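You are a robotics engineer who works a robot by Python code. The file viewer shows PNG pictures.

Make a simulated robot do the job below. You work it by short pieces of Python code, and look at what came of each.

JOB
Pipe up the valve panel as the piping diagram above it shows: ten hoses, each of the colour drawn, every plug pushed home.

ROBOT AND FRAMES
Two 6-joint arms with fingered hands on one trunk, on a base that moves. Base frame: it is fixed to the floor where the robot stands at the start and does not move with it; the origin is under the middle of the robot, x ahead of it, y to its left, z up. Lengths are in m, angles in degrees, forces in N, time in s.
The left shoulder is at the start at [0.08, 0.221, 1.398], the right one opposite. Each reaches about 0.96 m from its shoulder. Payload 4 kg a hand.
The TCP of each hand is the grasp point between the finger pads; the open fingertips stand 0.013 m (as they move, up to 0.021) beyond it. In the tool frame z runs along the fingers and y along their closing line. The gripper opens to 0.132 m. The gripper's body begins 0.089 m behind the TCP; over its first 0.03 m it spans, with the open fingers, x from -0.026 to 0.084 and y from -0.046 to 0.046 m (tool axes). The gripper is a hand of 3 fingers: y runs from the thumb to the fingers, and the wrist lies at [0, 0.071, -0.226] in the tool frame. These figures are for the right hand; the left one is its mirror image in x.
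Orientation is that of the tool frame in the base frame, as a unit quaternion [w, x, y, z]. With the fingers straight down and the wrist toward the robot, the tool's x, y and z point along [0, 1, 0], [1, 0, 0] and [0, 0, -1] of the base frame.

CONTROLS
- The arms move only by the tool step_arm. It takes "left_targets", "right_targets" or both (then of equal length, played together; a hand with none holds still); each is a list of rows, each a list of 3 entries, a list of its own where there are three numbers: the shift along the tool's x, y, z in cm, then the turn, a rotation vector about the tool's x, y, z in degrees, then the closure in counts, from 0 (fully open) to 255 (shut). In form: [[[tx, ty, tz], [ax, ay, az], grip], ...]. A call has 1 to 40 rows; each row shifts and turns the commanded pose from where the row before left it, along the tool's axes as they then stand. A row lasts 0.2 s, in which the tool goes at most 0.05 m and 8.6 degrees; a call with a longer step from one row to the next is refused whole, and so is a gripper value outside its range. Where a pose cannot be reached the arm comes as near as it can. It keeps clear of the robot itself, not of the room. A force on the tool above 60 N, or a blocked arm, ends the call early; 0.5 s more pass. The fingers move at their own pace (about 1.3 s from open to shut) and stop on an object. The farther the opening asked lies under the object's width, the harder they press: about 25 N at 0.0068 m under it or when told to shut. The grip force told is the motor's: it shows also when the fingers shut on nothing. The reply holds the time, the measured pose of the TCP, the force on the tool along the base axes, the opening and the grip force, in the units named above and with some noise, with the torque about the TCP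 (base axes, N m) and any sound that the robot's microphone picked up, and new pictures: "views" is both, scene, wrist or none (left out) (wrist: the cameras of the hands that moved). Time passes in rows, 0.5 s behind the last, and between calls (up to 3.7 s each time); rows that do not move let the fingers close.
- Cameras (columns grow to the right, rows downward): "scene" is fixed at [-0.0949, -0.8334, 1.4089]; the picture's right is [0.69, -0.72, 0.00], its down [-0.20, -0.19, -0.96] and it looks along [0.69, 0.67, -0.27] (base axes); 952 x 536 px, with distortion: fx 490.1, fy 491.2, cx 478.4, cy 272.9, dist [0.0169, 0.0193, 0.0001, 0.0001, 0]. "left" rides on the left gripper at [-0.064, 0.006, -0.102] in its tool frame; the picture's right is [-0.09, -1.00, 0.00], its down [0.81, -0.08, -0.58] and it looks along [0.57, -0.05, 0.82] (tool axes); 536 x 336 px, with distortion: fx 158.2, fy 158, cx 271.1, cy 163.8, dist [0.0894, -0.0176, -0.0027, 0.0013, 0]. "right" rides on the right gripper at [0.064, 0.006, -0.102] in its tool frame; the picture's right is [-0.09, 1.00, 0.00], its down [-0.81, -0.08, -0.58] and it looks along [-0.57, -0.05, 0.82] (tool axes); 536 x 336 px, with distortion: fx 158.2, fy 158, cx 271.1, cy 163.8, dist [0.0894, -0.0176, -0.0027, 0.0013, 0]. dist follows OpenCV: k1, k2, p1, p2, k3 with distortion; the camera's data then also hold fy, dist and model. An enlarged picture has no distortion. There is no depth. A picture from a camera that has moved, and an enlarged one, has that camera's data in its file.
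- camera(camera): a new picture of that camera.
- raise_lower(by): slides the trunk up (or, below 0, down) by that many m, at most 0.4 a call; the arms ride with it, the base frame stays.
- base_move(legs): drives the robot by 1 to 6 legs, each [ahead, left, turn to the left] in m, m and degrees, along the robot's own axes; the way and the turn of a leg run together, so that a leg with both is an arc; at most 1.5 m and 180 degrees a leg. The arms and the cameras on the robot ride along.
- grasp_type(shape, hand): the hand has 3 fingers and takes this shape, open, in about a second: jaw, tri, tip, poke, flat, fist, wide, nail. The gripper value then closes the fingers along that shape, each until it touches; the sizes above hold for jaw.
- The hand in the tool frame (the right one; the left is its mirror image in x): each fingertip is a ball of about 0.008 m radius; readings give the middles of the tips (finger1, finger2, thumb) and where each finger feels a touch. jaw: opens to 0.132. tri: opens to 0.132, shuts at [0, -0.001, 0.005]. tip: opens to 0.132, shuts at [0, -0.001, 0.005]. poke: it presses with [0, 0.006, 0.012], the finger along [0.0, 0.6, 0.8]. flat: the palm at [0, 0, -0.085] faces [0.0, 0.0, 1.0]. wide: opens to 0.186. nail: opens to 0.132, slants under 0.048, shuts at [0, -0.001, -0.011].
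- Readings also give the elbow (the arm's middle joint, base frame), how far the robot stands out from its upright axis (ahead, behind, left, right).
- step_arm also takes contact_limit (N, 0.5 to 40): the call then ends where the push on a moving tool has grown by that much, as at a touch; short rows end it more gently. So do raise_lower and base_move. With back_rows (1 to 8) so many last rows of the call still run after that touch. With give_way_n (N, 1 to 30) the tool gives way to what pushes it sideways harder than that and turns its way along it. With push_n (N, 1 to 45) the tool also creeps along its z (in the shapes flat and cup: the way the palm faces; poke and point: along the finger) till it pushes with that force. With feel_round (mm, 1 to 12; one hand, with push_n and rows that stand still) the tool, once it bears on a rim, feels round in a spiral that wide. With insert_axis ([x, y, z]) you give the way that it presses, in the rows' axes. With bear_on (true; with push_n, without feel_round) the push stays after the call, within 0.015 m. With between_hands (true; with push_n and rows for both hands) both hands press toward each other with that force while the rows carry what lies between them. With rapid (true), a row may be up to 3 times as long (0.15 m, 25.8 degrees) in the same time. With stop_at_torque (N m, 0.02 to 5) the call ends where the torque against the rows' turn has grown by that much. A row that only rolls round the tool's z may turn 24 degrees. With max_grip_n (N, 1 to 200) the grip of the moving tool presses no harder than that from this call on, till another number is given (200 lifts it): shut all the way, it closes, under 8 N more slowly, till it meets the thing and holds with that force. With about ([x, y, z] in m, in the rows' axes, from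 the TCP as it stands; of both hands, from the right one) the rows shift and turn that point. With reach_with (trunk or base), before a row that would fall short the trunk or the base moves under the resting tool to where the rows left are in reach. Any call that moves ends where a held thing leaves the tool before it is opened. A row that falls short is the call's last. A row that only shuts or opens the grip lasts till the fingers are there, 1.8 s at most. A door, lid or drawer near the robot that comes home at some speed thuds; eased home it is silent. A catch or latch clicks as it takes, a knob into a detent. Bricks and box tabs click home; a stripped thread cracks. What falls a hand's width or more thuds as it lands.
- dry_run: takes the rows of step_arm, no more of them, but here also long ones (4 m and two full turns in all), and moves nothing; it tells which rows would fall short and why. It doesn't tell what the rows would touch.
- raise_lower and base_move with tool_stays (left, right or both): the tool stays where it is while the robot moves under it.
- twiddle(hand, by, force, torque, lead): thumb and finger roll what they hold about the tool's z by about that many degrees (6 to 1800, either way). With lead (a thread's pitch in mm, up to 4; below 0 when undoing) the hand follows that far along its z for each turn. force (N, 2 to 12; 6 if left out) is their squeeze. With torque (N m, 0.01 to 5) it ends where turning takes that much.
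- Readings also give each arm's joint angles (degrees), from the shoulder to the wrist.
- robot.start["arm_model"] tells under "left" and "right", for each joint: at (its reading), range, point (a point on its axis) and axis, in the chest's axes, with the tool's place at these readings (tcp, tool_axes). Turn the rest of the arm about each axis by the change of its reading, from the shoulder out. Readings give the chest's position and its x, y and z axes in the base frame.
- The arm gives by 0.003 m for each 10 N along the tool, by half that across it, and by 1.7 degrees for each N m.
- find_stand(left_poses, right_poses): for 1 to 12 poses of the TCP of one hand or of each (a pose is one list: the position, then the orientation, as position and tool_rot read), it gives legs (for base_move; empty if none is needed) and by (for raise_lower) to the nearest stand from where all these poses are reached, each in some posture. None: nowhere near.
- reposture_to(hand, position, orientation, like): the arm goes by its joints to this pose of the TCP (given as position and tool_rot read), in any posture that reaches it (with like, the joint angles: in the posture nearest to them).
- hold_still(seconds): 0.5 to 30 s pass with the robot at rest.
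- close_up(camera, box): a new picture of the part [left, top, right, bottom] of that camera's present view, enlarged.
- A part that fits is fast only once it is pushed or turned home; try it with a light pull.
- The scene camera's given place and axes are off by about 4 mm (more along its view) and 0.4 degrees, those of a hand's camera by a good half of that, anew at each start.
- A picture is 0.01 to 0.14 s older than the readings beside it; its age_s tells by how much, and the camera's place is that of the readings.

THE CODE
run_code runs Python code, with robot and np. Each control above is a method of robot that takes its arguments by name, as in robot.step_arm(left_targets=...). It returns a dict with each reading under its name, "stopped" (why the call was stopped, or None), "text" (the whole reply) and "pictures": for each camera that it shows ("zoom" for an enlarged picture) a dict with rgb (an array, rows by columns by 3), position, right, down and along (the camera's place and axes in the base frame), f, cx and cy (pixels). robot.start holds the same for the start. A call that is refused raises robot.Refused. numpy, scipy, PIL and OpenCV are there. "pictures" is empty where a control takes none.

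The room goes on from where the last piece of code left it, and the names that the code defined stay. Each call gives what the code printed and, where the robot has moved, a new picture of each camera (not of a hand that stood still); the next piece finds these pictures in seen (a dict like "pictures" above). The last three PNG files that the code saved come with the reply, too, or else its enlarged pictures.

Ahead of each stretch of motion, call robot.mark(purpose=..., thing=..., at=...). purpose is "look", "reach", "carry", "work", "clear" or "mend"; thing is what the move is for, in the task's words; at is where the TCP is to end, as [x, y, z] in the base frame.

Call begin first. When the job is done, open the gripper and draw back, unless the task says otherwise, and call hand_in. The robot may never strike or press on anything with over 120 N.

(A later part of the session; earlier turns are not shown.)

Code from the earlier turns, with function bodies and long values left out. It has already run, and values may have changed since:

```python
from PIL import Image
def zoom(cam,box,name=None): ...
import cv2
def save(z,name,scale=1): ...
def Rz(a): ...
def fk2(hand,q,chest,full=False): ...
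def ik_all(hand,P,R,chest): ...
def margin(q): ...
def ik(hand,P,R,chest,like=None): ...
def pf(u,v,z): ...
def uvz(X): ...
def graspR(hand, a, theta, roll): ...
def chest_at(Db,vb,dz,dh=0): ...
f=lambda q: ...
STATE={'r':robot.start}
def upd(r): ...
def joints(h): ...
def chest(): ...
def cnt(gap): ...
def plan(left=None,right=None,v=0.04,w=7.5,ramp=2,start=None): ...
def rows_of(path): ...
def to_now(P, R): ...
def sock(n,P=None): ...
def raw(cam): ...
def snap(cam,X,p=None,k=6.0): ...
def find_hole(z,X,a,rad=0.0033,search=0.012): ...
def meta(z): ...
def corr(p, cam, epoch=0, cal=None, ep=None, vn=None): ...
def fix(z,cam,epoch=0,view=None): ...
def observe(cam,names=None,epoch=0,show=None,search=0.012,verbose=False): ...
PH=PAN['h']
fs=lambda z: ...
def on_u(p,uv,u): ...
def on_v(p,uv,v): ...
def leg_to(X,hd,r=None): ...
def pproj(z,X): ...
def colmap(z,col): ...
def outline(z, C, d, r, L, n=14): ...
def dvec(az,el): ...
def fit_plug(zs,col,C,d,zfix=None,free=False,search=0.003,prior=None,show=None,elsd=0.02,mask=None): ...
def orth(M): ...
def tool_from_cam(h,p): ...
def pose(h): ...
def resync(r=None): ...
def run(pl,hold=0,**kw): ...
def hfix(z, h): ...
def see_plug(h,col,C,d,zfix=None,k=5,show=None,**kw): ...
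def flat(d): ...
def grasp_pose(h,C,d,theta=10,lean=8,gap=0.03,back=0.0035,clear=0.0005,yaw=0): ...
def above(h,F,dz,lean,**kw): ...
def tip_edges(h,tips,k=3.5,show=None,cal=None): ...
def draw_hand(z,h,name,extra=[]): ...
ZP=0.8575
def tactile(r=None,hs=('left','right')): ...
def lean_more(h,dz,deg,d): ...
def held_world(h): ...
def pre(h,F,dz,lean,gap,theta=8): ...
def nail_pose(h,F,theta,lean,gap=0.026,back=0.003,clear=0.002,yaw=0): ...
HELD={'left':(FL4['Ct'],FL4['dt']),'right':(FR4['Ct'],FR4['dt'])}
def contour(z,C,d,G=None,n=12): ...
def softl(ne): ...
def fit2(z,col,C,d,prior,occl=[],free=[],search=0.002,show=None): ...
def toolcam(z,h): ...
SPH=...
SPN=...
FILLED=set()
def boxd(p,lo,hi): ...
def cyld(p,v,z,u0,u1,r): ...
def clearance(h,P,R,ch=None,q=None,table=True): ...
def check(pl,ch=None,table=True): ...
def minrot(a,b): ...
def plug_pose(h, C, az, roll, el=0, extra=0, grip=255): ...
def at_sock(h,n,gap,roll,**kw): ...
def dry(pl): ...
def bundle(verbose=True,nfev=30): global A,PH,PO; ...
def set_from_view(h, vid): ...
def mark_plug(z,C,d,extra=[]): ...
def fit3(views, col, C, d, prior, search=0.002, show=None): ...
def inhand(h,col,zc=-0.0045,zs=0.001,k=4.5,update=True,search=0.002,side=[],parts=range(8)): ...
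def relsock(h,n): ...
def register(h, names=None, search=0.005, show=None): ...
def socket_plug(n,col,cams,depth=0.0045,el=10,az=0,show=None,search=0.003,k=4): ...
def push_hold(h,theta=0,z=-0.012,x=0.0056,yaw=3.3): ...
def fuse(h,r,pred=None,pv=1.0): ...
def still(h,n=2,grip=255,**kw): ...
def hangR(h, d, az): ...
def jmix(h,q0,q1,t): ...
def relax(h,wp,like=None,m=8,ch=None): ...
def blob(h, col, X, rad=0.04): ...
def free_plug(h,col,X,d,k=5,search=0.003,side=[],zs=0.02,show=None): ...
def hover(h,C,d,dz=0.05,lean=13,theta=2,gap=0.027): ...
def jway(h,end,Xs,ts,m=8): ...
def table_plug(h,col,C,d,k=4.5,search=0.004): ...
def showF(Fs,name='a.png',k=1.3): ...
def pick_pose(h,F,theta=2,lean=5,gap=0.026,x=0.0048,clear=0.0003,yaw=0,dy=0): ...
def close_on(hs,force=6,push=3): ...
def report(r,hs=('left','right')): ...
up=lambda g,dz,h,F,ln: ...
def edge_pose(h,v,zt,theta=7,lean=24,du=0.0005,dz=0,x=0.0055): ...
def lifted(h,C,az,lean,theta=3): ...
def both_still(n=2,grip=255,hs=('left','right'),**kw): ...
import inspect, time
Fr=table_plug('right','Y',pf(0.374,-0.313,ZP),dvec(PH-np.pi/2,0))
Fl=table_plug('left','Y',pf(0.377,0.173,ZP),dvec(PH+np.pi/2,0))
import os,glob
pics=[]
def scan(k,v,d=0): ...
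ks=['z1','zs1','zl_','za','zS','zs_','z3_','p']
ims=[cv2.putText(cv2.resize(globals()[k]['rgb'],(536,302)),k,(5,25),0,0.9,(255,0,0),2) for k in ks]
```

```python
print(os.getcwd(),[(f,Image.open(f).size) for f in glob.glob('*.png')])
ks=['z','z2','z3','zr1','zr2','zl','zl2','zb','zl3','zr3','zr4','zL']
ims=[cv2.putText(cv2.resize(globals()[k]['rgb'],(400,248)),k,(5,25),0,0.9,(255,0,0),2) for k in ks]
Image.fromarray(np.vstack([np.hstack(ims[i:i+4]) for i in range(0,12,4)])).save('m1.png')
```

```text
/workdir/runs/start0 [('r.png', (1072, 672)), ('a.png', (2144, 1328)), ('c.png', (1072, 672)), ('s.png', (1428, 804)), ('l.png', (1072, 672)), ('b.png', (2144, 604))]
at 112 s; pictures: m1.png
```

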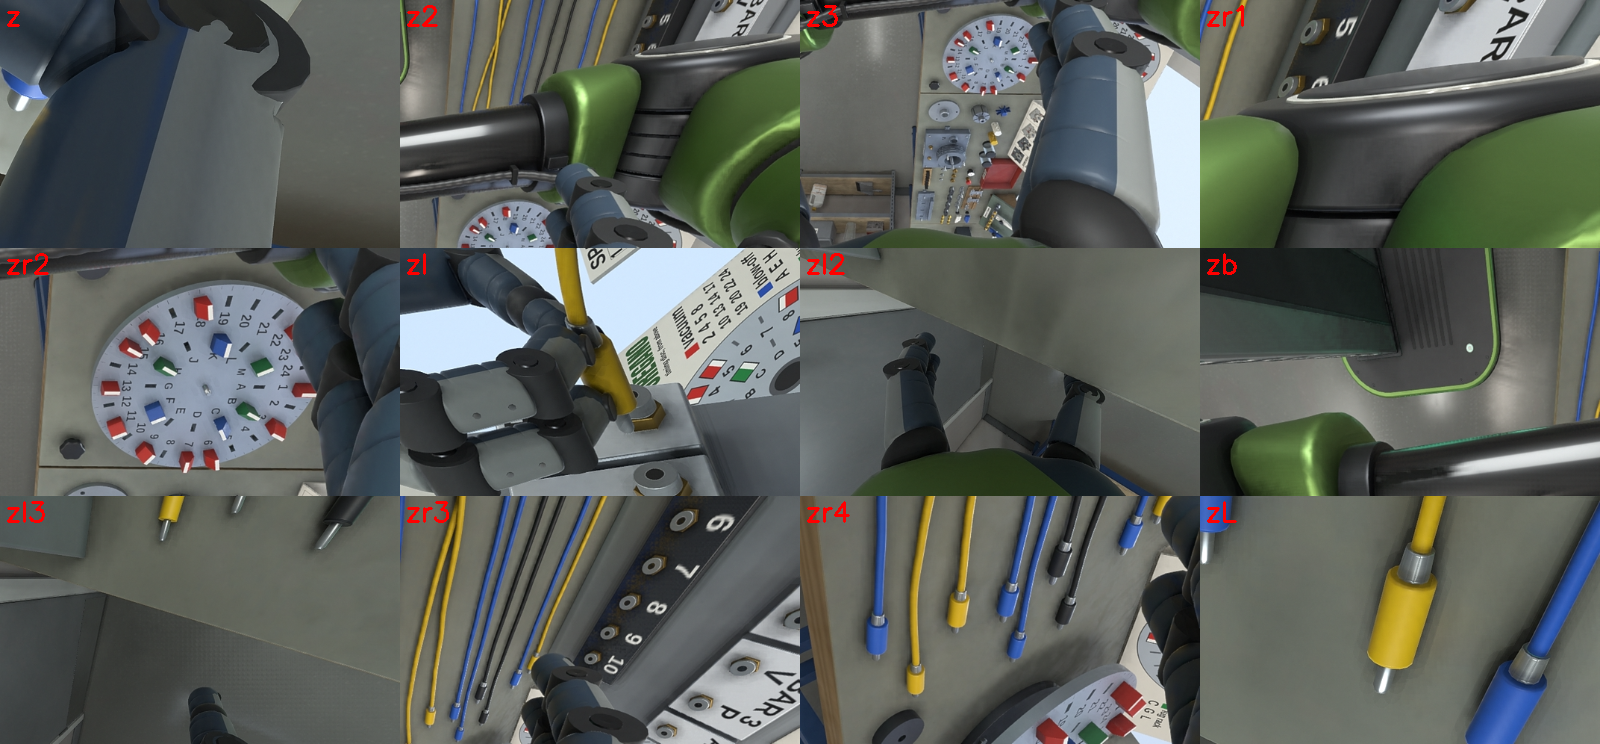

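```python
robot.mark(purpose='mend',thing='yellow hose',at=pf(0.373,-0.311,0.846).round(3).tolist())
def to_tool(h,F,x,y=0.0003):
    P,R=pose(h); sx=1 if h=='left' else -1
    # horizontal shift that puts the plug at tool (sx*x, y)
    M=np.array([R[:2,0],R[:2,1]]); e=np.array([F['Ct'][0]-sx*x,F['Ct'][1]-y]); s=np.linalg.solve(M,e)
    P2=P+np.r_[s,0]; print(h,'shift',(s*1000).round(1),'plug in tool then',(R.T@(F['C']-P2)*1000).round(1)); return P2,R
PL,RL=to_tool('left',Fl,0.0058); PR,RR=to_tool('right',Fr,0.0058)
P0,_=pose('right')
pl=plan(left=[(PL,RL,cnt(0.018)),(PL,RL,cnt(0.018))],right=[(P0+RR@[0,0.0015,-0.0003],RR,cnt(0.0215)),(PR,RR,cnt(0.0215))],v=0.006,ramp=1)
print(len(pl['left']))
r=run(pl,hold=1)
Fr=table_plug('right','Y',Fr['C'],Fr['d']); Fl=table_plug('left','Y',Fl['C'],Fl['d']); showF([Fl,Fr],'m1.png'); tactile()
```

```text
left shift [-0.  -1.7] plug in tool then [  5.8   0.3 -11.5]
right shift [  0.  -17.7] plug in tool then [ -5.8   0.3 -12.2]
6
t 113.1 stopped None chest z 1.5833 []
  left uvz [0.3731 0.167  0.8461] F [-1.1, -0.7, 0.2] M [-0.02, 0.0, -0.02] gap 0.0173 gf 0.2 q [-6, -34, 0, 100, -4, -83, 10]
  right uvz [ 0.3713 -0.3111  0.8457] F [0.0, -0.2, 0.0] M [-0.01, 0.01, 0.0] gap 0.0218 gf 0.0 q [-4, -34, 0, 100, -4, -83, 9]
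  err left [ 0.2  0.1 -0. ] mm 0.10 deg
  err right [-0.   0.5  0.1] mm 0.11 deg
right table plug [ 0.3758 -0.3159  0.8574] az -90.2 moved [ 0.2 -0.1  0. ] tool [ -6.3   0.5 -11.9] [87] rms 0.47
left table plug [0.3775 0.171  0.8574] az 87.4 moved [ 0.3 -0.3  0. ] tool [  5.5   0.5 -11.5] [82] rms 0.77
  left gf 0.2 gap 0.0173 touch None
  right gf 0.0 gap 0.0218 touch None
at 113 s; pictures: scene, right, m1.png
```

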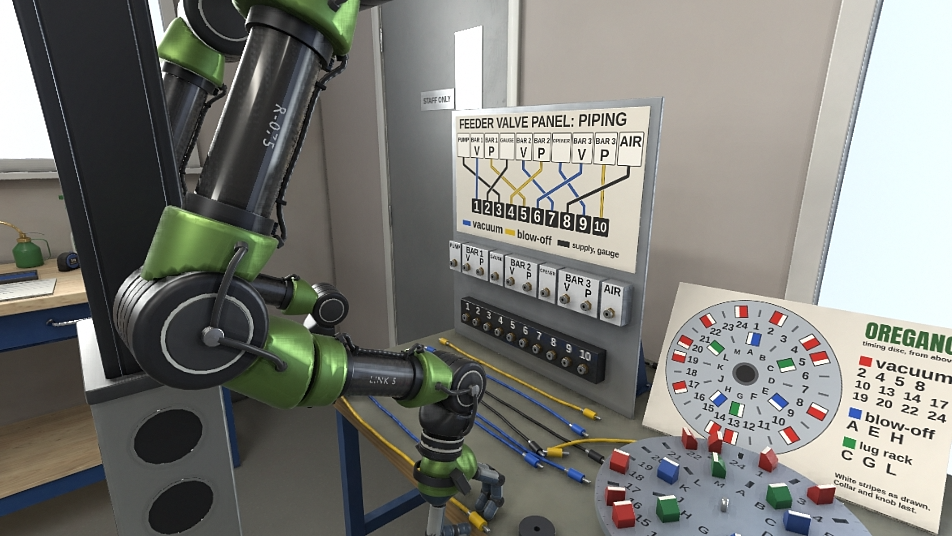

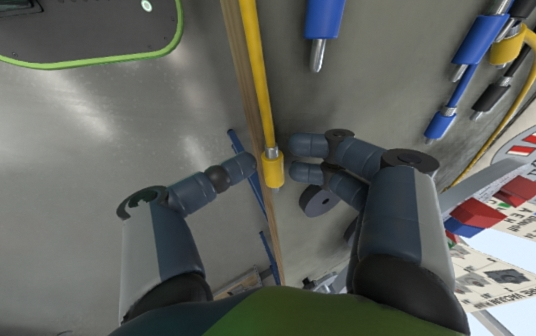

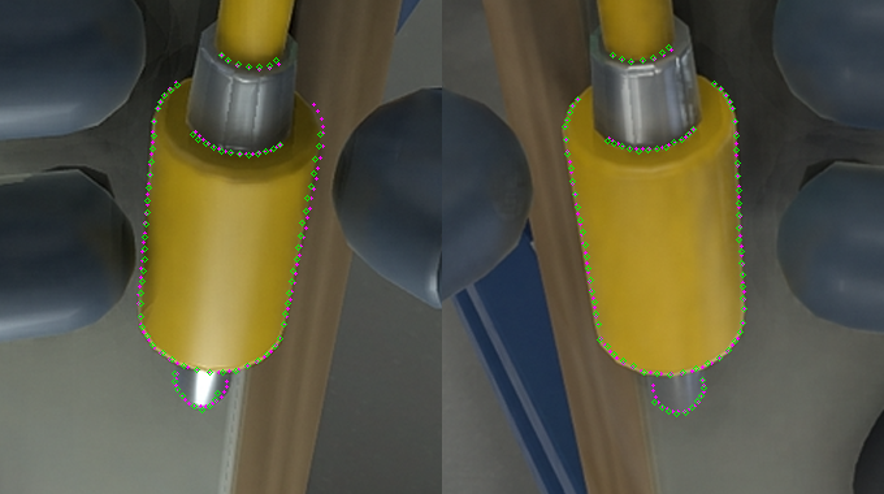

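```python
robot.mark(purpose='reach',thing='yellow hose',at=pose('right')[0].round(3).tolist())
r=both_still(2,255,max_grip_n=6)
for h,F in(('left',Fl),('right',Fr)):
    P,R=pose(h); HELD[h]=(R.T@(F['C']-P),R.T@F['d']); print(r[h+'_fingertips'])
Fs=[inhand(h,'Y',zc=-0.0115,zs=0.002) for h in('left','right')]; showF(Fs,'m1.png')
```

```text
t 114.9 stopped None chest z 1.5834 ['left_mean force: [0.08, -0.14, 0.74]', 'right_mean force: [0.28, 0.21, 0.49]']
  left uvz [0.3727 0.1671 0.8461] F [-0.3, -1.0, 2.0] M [-0.02, 0.0, -0.02] gap 0.0096 gf 5.7 q [-6, -34, 0, 100, -4, -83, 10]
  right uvz [ 0.3713 -0.3107  0.8458] F [0.5, -0.3, 0.3] M [0.0, 0.0, -0.03] gap 0.0092 gf 5.8 q [-4, -34, 0, 100, -4, -83, 9]
  left gf 5.7 gap 0.0096 touch [[-0.0114, 0.0074, -0.0092], [0.0111, 0.0067, -0.0111], [0.0009, -0.0062, -0.0139]]
  right gf 5.8 gap 0.0092 touch [[0.0102, 0.0069, -0.0111], [-0.0109, 0.007, -0.0109], [-0.0012, -0.0069, -0.0132]]
[[-0.0125, 0.0117, -0.011], [0.0124, 0.0126, -0.0113], [0.0002, -0.0143, -0.0121]]
[[0.0119, 0.0135, -0.011], [-0.0119, 0.0126, -0.01], [0.0005, -0.0135, -0.0117]]
left in hand C [  7.3   0.3 -10.7] tilt 8.0 yaw -4.3 tip [33.4 -1.7 -7. ] rms 0.48 [60]
right in hand C [ -5.3   0.6 -14.2] tilt 6.1 yaw -6.8 tip [-31.4  -2.5 -11.3] rms 0.70 [60]
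at 115 s; pictures: scene, right, left, m1.png
```

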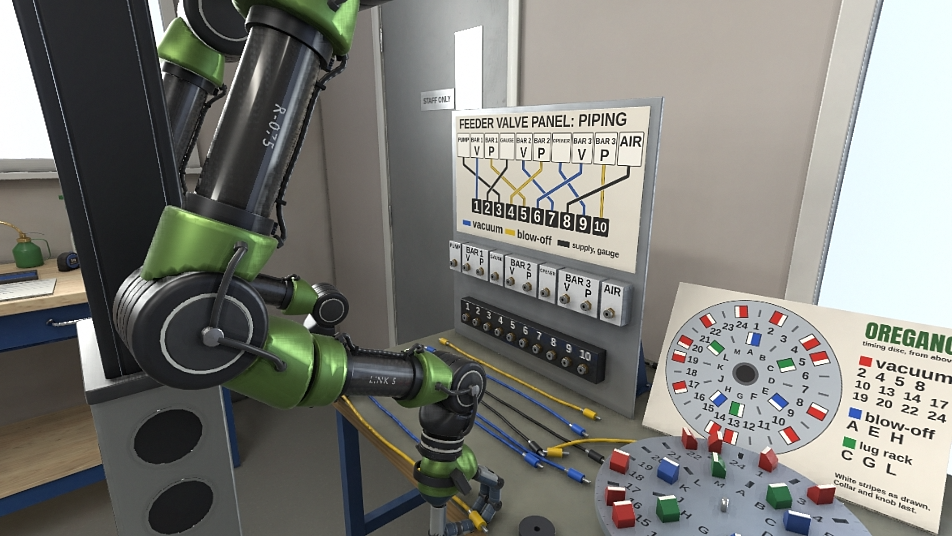

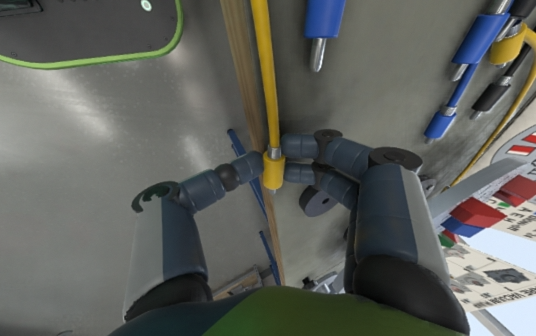

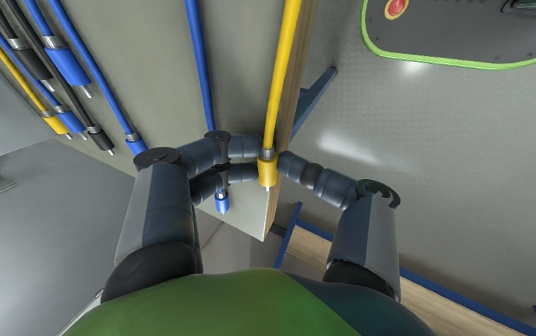

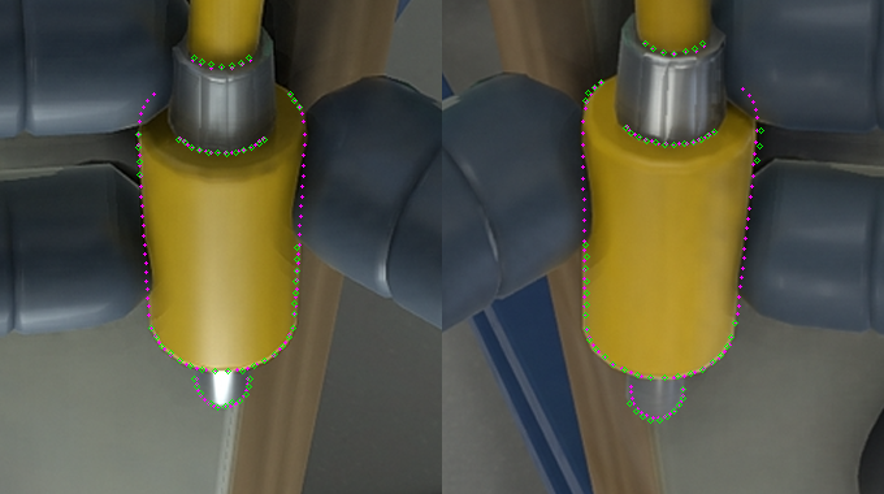

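```python
HELD['right']=(np.array([-0.0063,0.0005,-0.012]),HELD['right'][1])
F=inhand('right','Y',zc=-0.012,zs=0.003,side=['scene']); showF([F],'m1.png')
print(HELD)
for h,n,rolls in(('right','B3P',(0,8,15)),('left','10',(60,75,85)),('right','10',(45,60,75,85)),('left','B3P',(0,10,20,45))):
    for ro in rolls:
        for gap in(0.01,-0.0134):
            P,R,g=at_sock(h,n,gap,ro); q=ik(h,P,R,chest(),joints(h))
            print(h,n,ro,gap,None if q is None else (q.round(0),round(margin(q))),clearance(h,P,R,q=q)[:3])
```

```text
right in hand C [ -5.8   0.6 -13.5] tilt 5.7 yaw -7.2 tip [-31.9  -2.7 -10.9] rms 0.65 [59, 29]
{'left': (array([ 0.0073,  0.0003, -0.0107]), array([ 0.9874, -0.0747,  0.1396])), 'right': (array([-0.0058,  0.0006, -0.0135]), array([-0.9872, -0.1252,  0.0985]))}
right B3P 0 0.01 (array([ -20.,   16.,    0.,   89.,  -42., -105.,  -87.]), 10) [(24.0, 'sB3P', 'ftip'), (25.4, 'sB3V', 'fdj'), (25.7, 'sAIR', 'tk')]
right B3P 0 -0.0134 (array([ -19.,   19.,    0.,   84.,  -42., -103.,  -86.]), 12) [(1.5, 'sB3P', 'ftip'), (3.3, 'sB3V', 'fdj'), (4.7, 'sAIR', 'tk')]
right B3P 8 0.01 (array([ -16.,   15.,    0.,   92.,  -34., -104.,  -87.]), 11) [(24.0, 'sB3P', 'ftip'), (24.3, 'sAIR', 'tk'), (25.7, 'sB3V', 'fdj')]
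right B3P 8 -0.0134 (array([ -16.,   18.,    0.,   87.,  -34., -102.,  -87.]), 13) [(1.1, 'sAIR', 'tk'), (1.5, 'sB3P', 'ftip'), (4.0, 'sB3V', 'fdj')]
right B3P 15 0.01 (array([ -13.,   14.,    0.,   94.,  -27., -103.,  -88.]), 12) [(24.0, 'sB3P', 'ftip'), (24.1, 'sAIR', 'tk'), (26.4, 'sB3V', 'fdj')]
right B3P 15 -0.0134 (array([ -13.,   17.,    0.,   89.,  -27., -101.,  -88.]), 14) [(0.7, 'sAIR', 'tk'), (1.5, 'sB3P', 'ftip'), (5.8, 'sB3V', 'fdj')]
left 10 60 0.01 (array([-24.,  22.,   0.,  48.,  17., -55., -70.]), 46) [(25.1, 's10', 'ftip'), (33.9, 'table', 'tk'), (36.4, 's8', 'body1')]
left 10 60 -0.0134 (array([-23.,  28.,   0.,  39.,  18., -52., -73.]), 37) [(2.5, 's10', 'ftip'), (14.7, 'lowblock', 'fdj'), (16.2, 's9', 'tp')]
left 10 75 0.01 (array([-20.,  26.,   0.,  34.,  42., -45., -92.]), 32) [(22.9, 'table', 'tk'), (25.1, 's10', 'ftip'), (30.9, 's8', 'body1')]
left 10 75 -0.0134 None [(2.5, 's10', 'ftip'), (7.8, 's8', 'body1'), (14.7, 'lowblock', 'fdj')]
left 10 85 0.01 None [(17.3, 'table', 'tk'), (25.1, 's10', 'ftip'), (30.9, 's8', 'body1')]
left 10 85 -0.0134 None [(2.5, 's10', 'ftip'), (7.7, 's8', 'body1'), (14.7, 'lowblock', 'fdj')]
right 10 45 0.01 (array([  1.,  13.,   0.,  67.,   6., -71., -94.]), 44) [(24.0, 's10', 'ftip'), (31.6, 's9', 'fdj'), (37.2, 'lowblock', 'ftip')]
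right 10 45 -0.0134 (array([  1.,  17.,   0.,  61.,   6., -70., -94.]), 45) [(1.5, 's10', 'ftip'), (13.8, 'lowblock', 'ftip'), (15.5, 's9', 'fdj')]
right 10 60 0.01 (array([   7.,   16.,    0.,   58.,   23.,  -68., -105.]), 47) [(24.0, 's10', 'ftip'), (32.6, 'table', 'tk'), (34.3, 's9', 'ftip')]
right 10 60 -0.0134 (array([   7.,   20.,    0.,   51.,   23.,  -66., -105.]), 49) [(1.5, 's10', 'ftip'), (13.8, 'lowblock', 'ftip'), (21.3, 's9', 'ftip')]
right 10 75 0.01 (array([  12.,   22.,    0.,   39.,   40.,  -65., -119.]), 37) [(22.0, 'table', 'tk'), (24.0, 's10', 'ftip'), (36.7, 's9', 'ftip')]
right 10 75 -0.0134 (array([  11.,   31.,    0.,   25.,   43.,  -60., -124.]), 23) [(1.5, 's10', 'ftip'), (13.8, 'lowblock', 'ftip'), (22.0, 'table', 'tk')]
right 10 85 0.01 None [(16.9, 'table', 'tk'), (24.0, 's10', 'ftip'), (24.5, 'disc', 'flange2')]
right 10 85 -0.0134 None [(1.5, 's10', 'ftip'), (13.8, 'lowblock', 'ftip'), (16.9, 'table', 'tk')]
left B3P 0 0.01 (array([ -43.,   39.,    0.,   53.,  -37., -110.,  -56.]), 5) [(25.1, 'sB3P', 'ftip'), (25.3, 'sAIR', 'fdj'), (31.7, 'sB3V', 'tk')]
left B3P 0 -0.0134 (array([ -42.,   43.,    0.,   45.,  -37., -106.,  -55.]), 9) [(2.5, 'sB3P', 'ftip'), (3.2, 'sAIR', 'fdj'), (10.5, 'sB3V', 'tk')]
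left B3P 10 0.01 (array([ -40.,   34.,    0.,   63.,  -30., -108.,  -57.]), 7) [(25.1, 'sB3P', 'ftip'), (26.1, 'sAIR', 'fdj'), (29.9, 'sB3V', 'tk')]
left B3P 10 -0.0134 (array([ -39.,   37.,    0.,   57.,  -30., -105.,  -57.]), 10) [(2.5, 'sB3P', 'ftip'), (5.3, 'sAIR', 'fdj'), (6.6, 'sB3V', 'tk')]
left B3P 20 0.01 (array([ -37.,   29.,    0.,   71.,  -22., -104.,  -57.]), 11) [(25.1, 'sB3P', 'ftip'), (28.2, 'sAIR', 'fdj'), (29.7, 'sB3V', 'tk')]
left B3P 20 -0.0134 (array([ -36.,   32.,    0.,   66.,  -22., -102.,  -58.]), 13) [(2.5, 'sB3P', 'ftip'), (6.3, 'sB3V', 'tk'), (9.5, 'sAIR', 'fdj')]
left B3P 45 0.01 (array([-29.,  20.,   0.,  81.,  -0., -91., -59.]), 24) [(25.1, 'sB3P', 'ftip'), (32.4, 'sB3V', 'tk'), (37.9, 'sAIR', 'fdj')]
left B3P 45 -0.0134 (array([-28.,  23.,   0.,  76.,   0., -89., -60.]), 26) [(2.5, 'sB3P', 'ftip'), (11.6, 'sB3V', 'tk'), (14.7, 'upblock', 'fdj')]
at 115 s; pictures: m1.png
```

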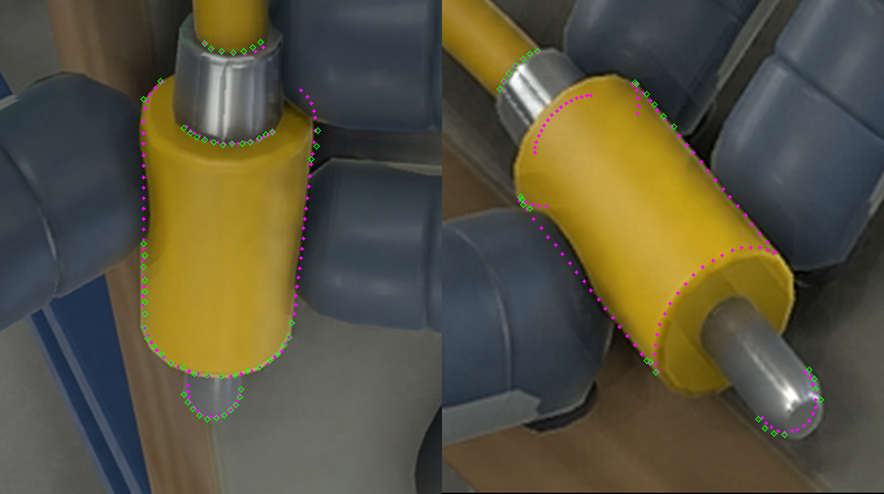

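```python
def up_by(h,dz,du=0,dv=0,az=0,lean=None):
    P,R=pose(h); return (P+pf(du,dv,dz)-pf(0,0,0),Rz(np.radians(az))@R,255)
wl=[up_by('left',0.035,0,-0.001),up_by('left',0.10,-0.05,-0.01,-3)]
wr=[up_by('right',0.035,0,0.001),up_by('right',0.10,-0.05,0.01,3)]
pl=plan(left=wl,right=wr,v=0.025); check(pl)
if dry(pl):
    robot.mark(purpose='carry',thing='yellow hose',at=wr[-1][0].round(3).tolist())
    r=run(pl); tactile()
    Fs=[inhand('left','Y',zc=-0.0115,zs=0.004),inhand('right','Y',zc=-0.012,zs=0.004,side=['scene'])]; showF(Fs,'m1.png')
```

```text
left rows 7 min margin 13 at 7 jump 5 end q [  -7.  -32.    0.  117.   -5. -102.    7.] clear [(2.1, 'table', 'rtip', 0), (273.9, 's2', 'rk', 7), (274.7, 's3', 'rk', 7), (274.9, 'sB1P', 'rk', 7)]
right rows 7 min margin 13 at 7 jump 5 end q [  -6.  -31.    0.  117.   -5. -102.    6.] clear [(1.9, 'table', 'rtip', 0), (68.7, 'disc', 'fk', 0), (274.7, 'sAIR', 'rk', 7), (282.7, 's10', 'rk', 7)]
hands apart 0.268
t 116.8 stopped None chest z 1.5833 []
  left uvz [0.3221 0.157  0.9467] F [-0.3, -0.4, 0.1] M [0.04, -0.02, 0.0] gap 0.0091 gf 4.0 q [-7, -32, 0, 117, -5, -102, 7]
  right uvz [ 0.3215 -0.3008  0.9463] F [0.2, -0.8, -0.2] M [0.02, 0.03, 0.01] gap 0.009 gf 4.3 q [-6, -32, 0, 117, -5, -102, 7]
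  err left [ 0.6 -0.1  0.7] mm 0.04 deg
  err right [-0.2 -0.   0.4] mm 0.08 deg
  left gf 4.0 gap 0.0091 touch [[-0.0082, 0.0077, -0.0131], [0.011, 0.0071, -0.01], [0.001, -0.0071, -0.0127]]
  right gf 4.3 gap 0.009 touch [[0.0093, 0.0071, -0.0128], [-0.0113, 0.0058, -0.0113], [-0.0012, -0.0074, -0.0142]]
left in hand C [ 7.8  0.1 -9.8] tilt 7.2 yaw -4.6 tip [33.9 -2.  -6.5] rms 0.40 [58]
right in hand C [ -4.9   0.4 -14.8] tilt 5.0 yaw -6.9 tip [-31.   -2.8 -12.5] rms 0.47 [62, 24]
at 120 s; pictures: scene, right, left, m1.png
```

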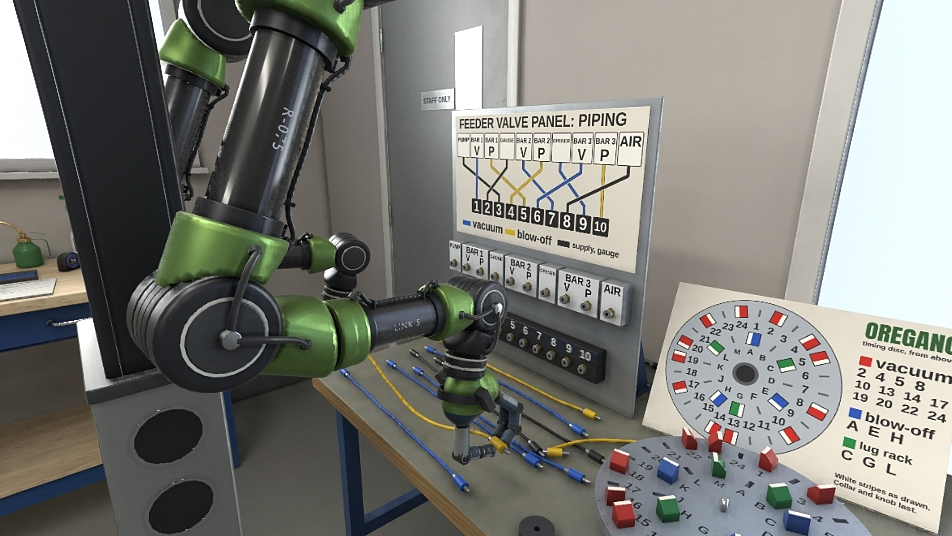

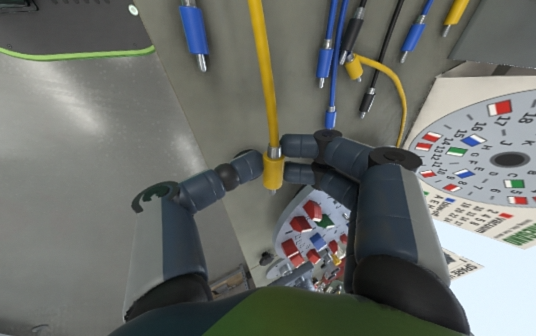

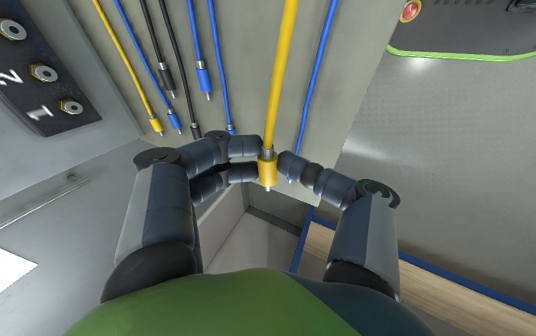

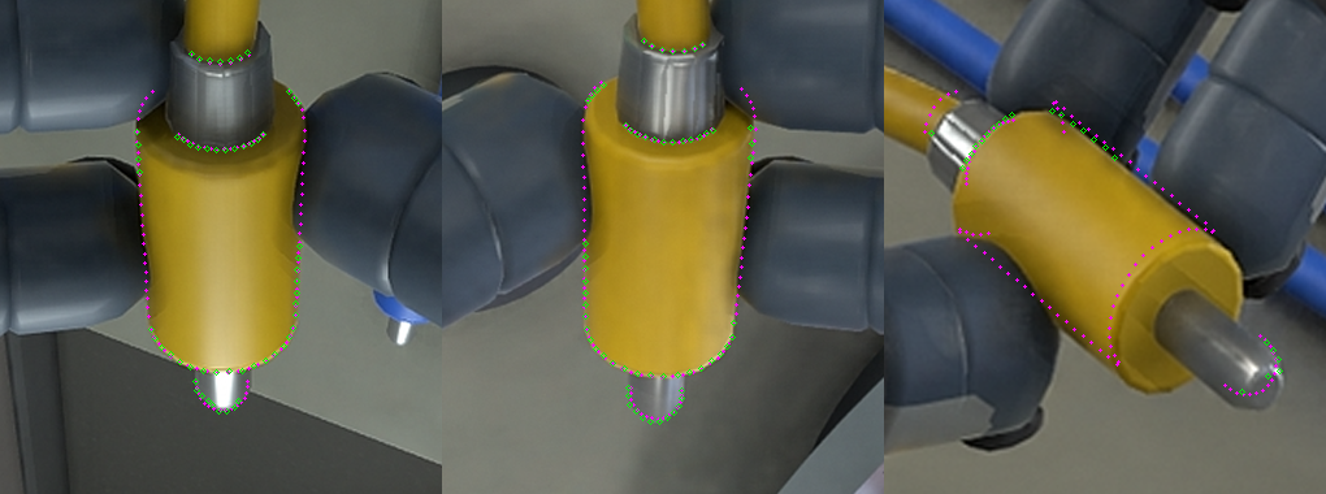

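```python
for h in('left','right'):
    HELD[h]=(HELD[h][0]*[1,1,0]+[0,0,-0.012],HELD[h][1]); F=inhand(h,'Y',zc=-0.0118,zs=0.0001)
wr=[plug_pose('right',pf(0.21,-0.25,1.09),-48,24),at_sock('right','B3P',0.045,6),at_sock('right','B3P',0.008,4)]
wl=[plug_pose('left',pf(0.22,0.0,1.07),48,40),plug_pose('left',pf(0.13,-0.15,1.0),10,56),at_sock('left','10',0.03,58)]
pl=plan(left=wl,right=wr,v=0.03,w=6); check(pl); print(dry(pl))
```

```text
left in hand C [  6.4   0.2 -11.8] tilt 8.4 yaw -4.6 tip [32.4 -1.9 -7.9] rms 0.49 [58]
right in hand C [ -7.3   0.1 -11.9] tilt 2.4 yaw -7.1 tip [-33.5  -3.2 -10.8] rms 0.43 [63]
left rows 23 min margin 7 at 5 jump 10 end q [-26.  18.   0.  55.  14. -58. -66.] clear [(35.2, 'table', 'tk', 23), (44.0, 's10', 'ftip', 23), (54.5, 's9', 'tk', 23), (55.3, 's8', 'body1', 23)]
right rows 23 min margin -8 at 8 jump 7 end q [ -18.   17.    0.   89.  -38. -107.  -89.] clear [(23.8, 'sAIR', 'tk', 23), (23.8, 'sB3P', 'ftip', 23), (25.1, 'sB3V', 'fdj', 23), (36.1, 'upblock', 'tk', 23)]
hands apart 0.014
right hand would fall short: row 6, 7, 8, 11 (row 6: joint 5 at its end (1 is at the shoulder); short by 0.025 m and 6.0 degrees; another posture of the arm reaches the last pose; with reach_with the robot looks for a place from which the rows are in reach)
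left fingertips at the last pose, as now bent (base frame): [[0.64, -0.34, 0.941], [0.664, -0.342, 0.945], [0.656, -0.325, 0.921]]
right fingertips at the last pose, as now bent (base frame): [[0.663, -0.321, 1.075], [0.687, -0.322, 1.075], [0.675, -0.348, 1.075]]
False
at 123 s; pictures: scene, 689_zoom.png, 691_zoom.png
```

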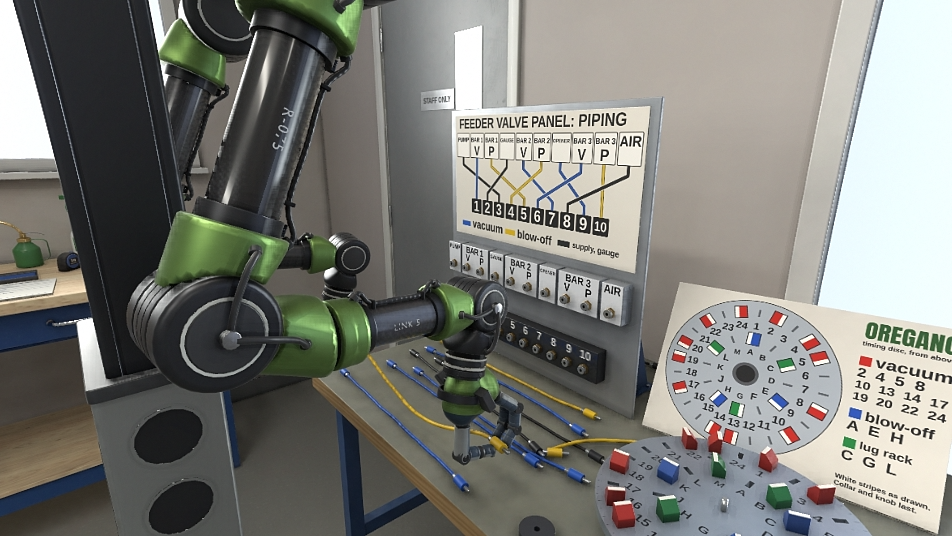

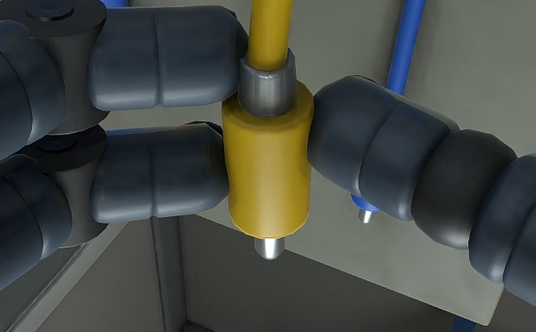

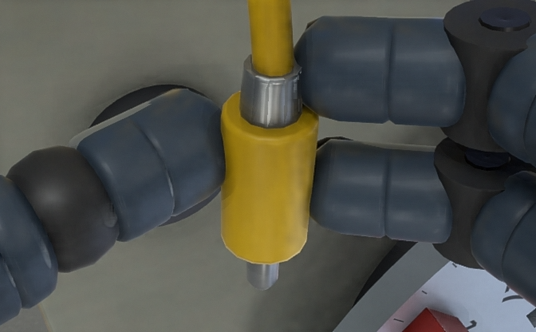

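```python
F=inhand('right','Y',zc=-0.013,zs=0.0001)
wr=[relax('right',plug_pose('right',pf(0.20,-0.26,1.06),-50,38),m=8),at_sock('right','B3P',0.045,10),at_sock('right','B3P',0.008,4)]
wl=[plug_pose('left',pf(0.22,0.02,1.05),50,42),plug_pose('left',pf(0.13,-0.13,0.985),12,60),at_sock('left','10',0.03,62)]
pl=plan(left=wl,right=wr,v=0.03,w=6); check(pl)
if dry(pl):
    robot.mark(purpose='carry',thing='yellow hose to BAR 3 P and 10',at=wr[-1][0].round(3).tolist())
    r=run(pl); tactile()
    register('right'); F1=inhand('right','Y',zc=-0.013,zs=0.0007,side=['left']); relsock('right','B3P')
    register('left'); F2=inhand('left','Y',zc=-0.0118,zs=0.0007,side=['scene']); relsock('left','10'); showF([F1,F2],'m1.png')
```

```text
right in hand C [ -6.4   0.2 -13. ] tilt 3.4 yaw -7.1 tip [-32.5  -3.1 -11.5] rms 0.32 [62]
left rows 24 min margin 11 at 3 jump 10 end q [-25.  18.   0.  53.  19. -55. -70.] clear [(31.9, 'table', 'tk', 24), (44.0, 's10', 'ftip', 24), (53.4, 's8', 'body1', 24), (55.8, 's9', 'tk', 24)]
right rows 24 min margin 5 at 14 jump 6 end q [ -18.   17.    0.   89.  -38. -106.  -88.] clear [(22.8, 'sB3P', 'ftip', 24), (22.9, 'sAIR', 'tk', 24), (24.0, 'sB3V', 'fdj', 24), (35.5, 'upblock', 'tk', 24)]
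hands apart 0.027
t 128.9 stopped None chest z 1.5835 []
  left uvz [ 0.0616 -0.2093  0.9285] F [0.1, -0.1, -0.5] M [-0.02, -0.04, -0.02] gap 0.0082 gf 4.5 q [-25, 17, 0, 55, 19, -55, -70]
  right uvz [ 0.0408 -0.1963  1.0618] F [-1.0, 0.5, -0.1] M [-0.03, -0.03, -0.02] gap 0.0087 gf 3.6 q [-18, 15, 0, 91, -38, -106, -88]
  err left [-0.8 -0.4  0. ] mm 0.33 deg
  err right [-0.9 -0.2  0.3] mm 0.30 deg
  left gf 4.5 gap 0.0082 touch [[-0.0077, 0.0058, -0.0137], [0.01, 0.0068, -0.0093], [0.0006, -0.0056, -0.0139]]
  right gf 3.6 gap 0.0087 touch [[0.0099, 0.0072, -0.0149], [-0.0107, 0.0058, -0.013], [-0.0011, -0.0062, -0.0134]]
right registered ['B3P', 'B2P', '9', '8', '7', '6', '5', '4', '3'] shift [ 0.9 -0.6 -0.4] 0.13 deg max res 0.5
right in hand C [ -6.1   0.2 -15.4] tilt 7.2 yaw -7.4 tip [-32.1  -3.2 -12. ] rms 0.86 [60, 11]
right B3P tip u,v,z mm [ 8.4 -1.2  0.6] az -0.2 el -3.6
left registered ['9', '10', 'AIR'] shift [ 0.2  1.4 -0.2] 0.06 deg max res 0.6
left in hand C [  4.3  -0.5 -11.2] tilt 10.7 yaw -12.4 tip [29.6 -6.1 -6.3] rms 0.94 [26, 10]
left 10 tip u,v,z mm [32.8  1.4 -5. ] az 1.7 el -8.0
at 141 s; pictures: scene, right, left, m1.png
```

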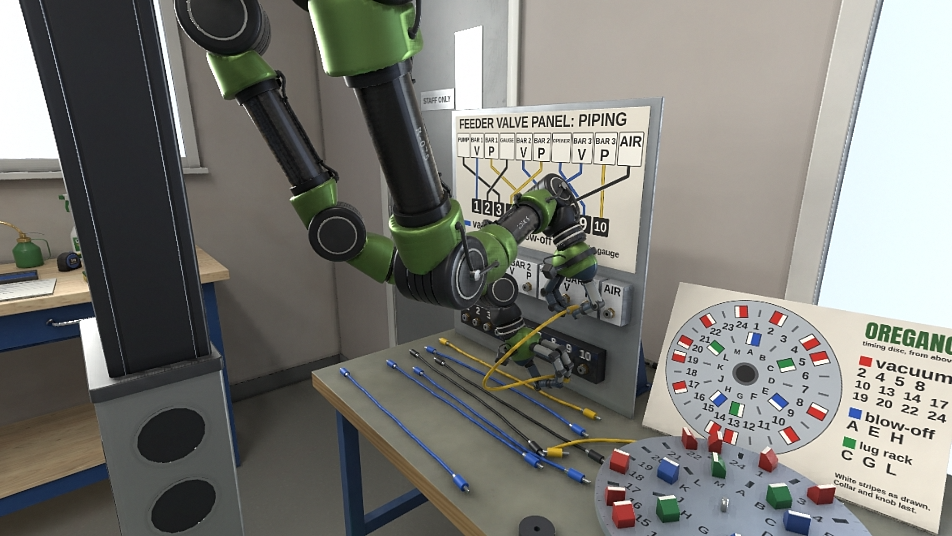

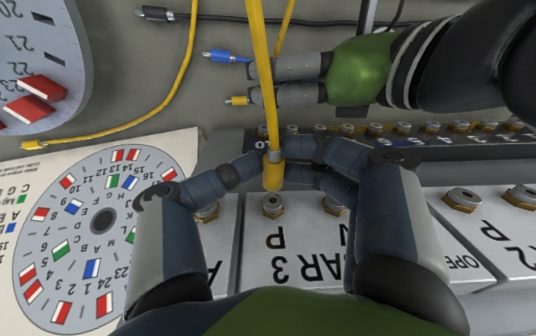

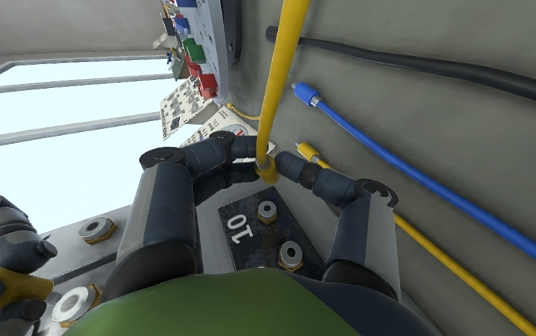

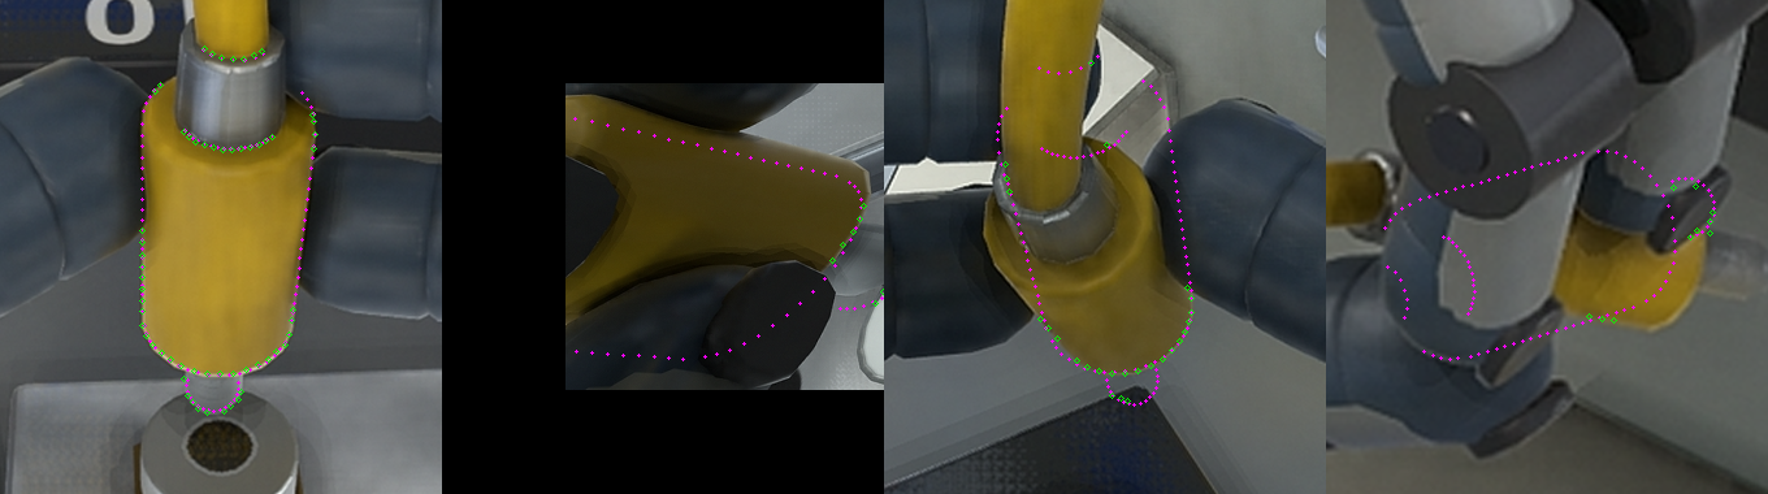

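```python
HELD['right']=(np.array([-0.0064,0.0002,-0.0148]),HELD['right'][1])
robot.mark(purpose='work',thing='yellow plug into BAR 3 P',at=at_sock('right','B3P',-0.0134,4)[0].round(3).tolist())
pl=plan(right=[at_sock('right','B3P',0.003,4,el=-1),at_sock('right','B3P',-0.0035,4,el=-1)],v=0.005,ramp=0)
pl2=plan(right=[at_sock('right','B3P',-0.018,4,el=-1)],v=0.005,ramp=0,start={'right':pl['right'][-1][:2]})
rows1=rows_of(pl['right']); rows2=[[[0,0,0],[0,0,0],255]]+rows_of(pl2['right'])
r1=upd(robot.step_arm(right_targets=rows1,contact_limit=5))
print(r1['clock'],r1['stopped'],r1['right_contact_force'],r1['right_position'])
if not r1['stopped']:
    r=upd(robot.step_arm(right_targets=rows2,max_grip_n=18,contact_limit=30))
else: r=r1
p=raw('right'); zr=zoom('right',[213,135,333,215]); zs=snap('scene',sock('B3P'),k=6)
fuse('right',r); report(r); tactile(); print(r['right_fingertips']); relsock('right','B3P')
save(zr,'m1.png',1.5); save(zs,'m2.png')
```

```text
142.4 None [-1.8, 1.0, -0.7] [0.6875, -0.3339, 1.0607]
t 144.1 stopped None chest z 1.5841 ['heard: snap']
  left uvz [ 0.0616 -0.2079  0.9283] F [0.3, -0.1, -0.9] M [-0.01, 0.01, -0.03] gap 0.0074 gf 5.8 q [-25, 17, 0, 55, 19, -55, -70]
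  right uvz [ 0.0181 -0.1962  1.0589] F [-11.4, 0.0, -2.9] M [-0.02, -0.16, 0.02] gap 0.0078 gf 18.3 q [-18, 18, 0, 87, -38, -103, -86]
  left gf 5.8 gap 0.0074 touch [None, [0.0101, 0.0061, -0.0111], [0.002, -0.0063, -0.0129]]
  right gf 18.3 gap 0.0078 touch [[0.0086, 0.0071, -0.0146], [-0.0115, 0.007, -0.0143], [-0.001, -0.0058, -0.015]]
[[0.0119, 0.0105, -0.012], [-0.0125, 0.0126, -0.0112], [-0.0001, -0.0109, -0.0146]]
right B3P tip u,v,z mm [-13.1  -0.4  -1.2] az -0.1 el -1.3
at 147 s; pictures: scene, right, m1.png, m2.png
```

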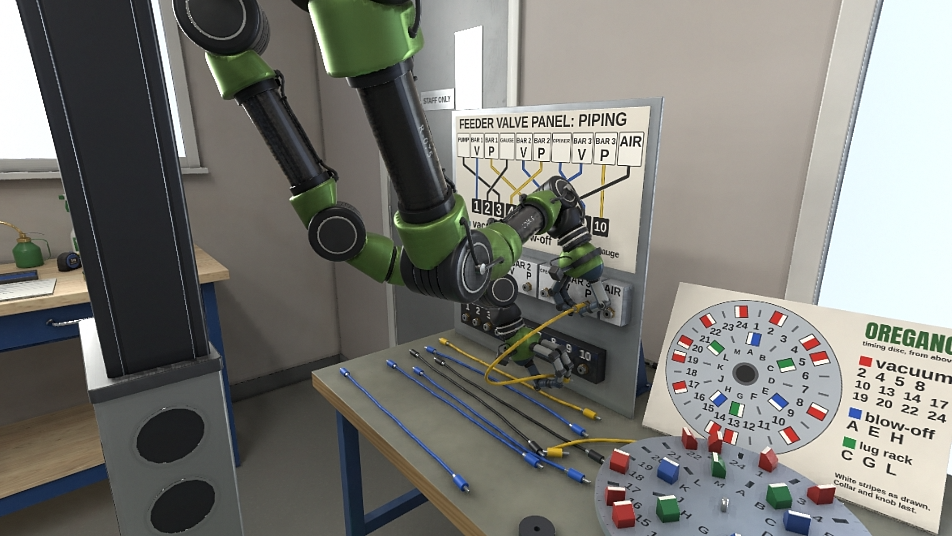

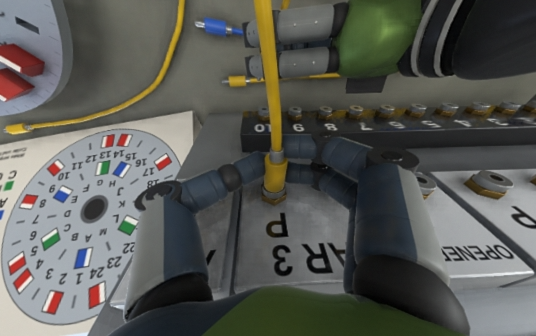

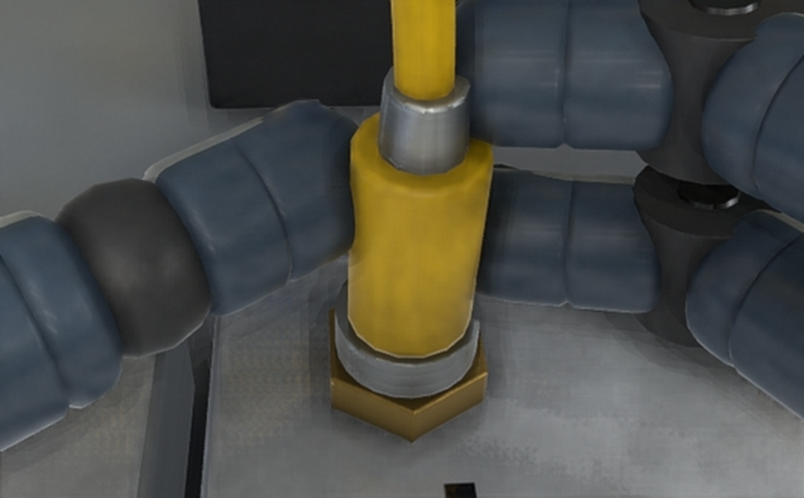

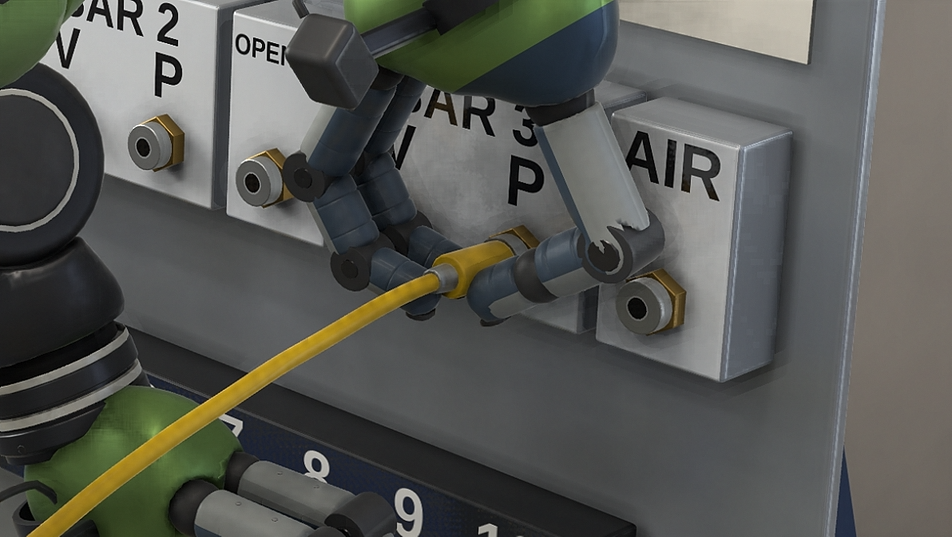

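```python
FILLED.add('B3P')
C,d=held_world('left')
zl=hfix(snap('left',C,hfix(raw('left'),'left'),k=4),'left'); zs=fs(snap('scene',C,k=6)); zr=hfix(snap('right',C,hfix(raw('right'),'right'),k=6),'right')
save(zl,'m1.png',1.5); save(zs,'m2.png'); save(zr,'m3.png',1.5)
```

```text
at 153 s; pictures: m1.png, m2.png, m3.png
```

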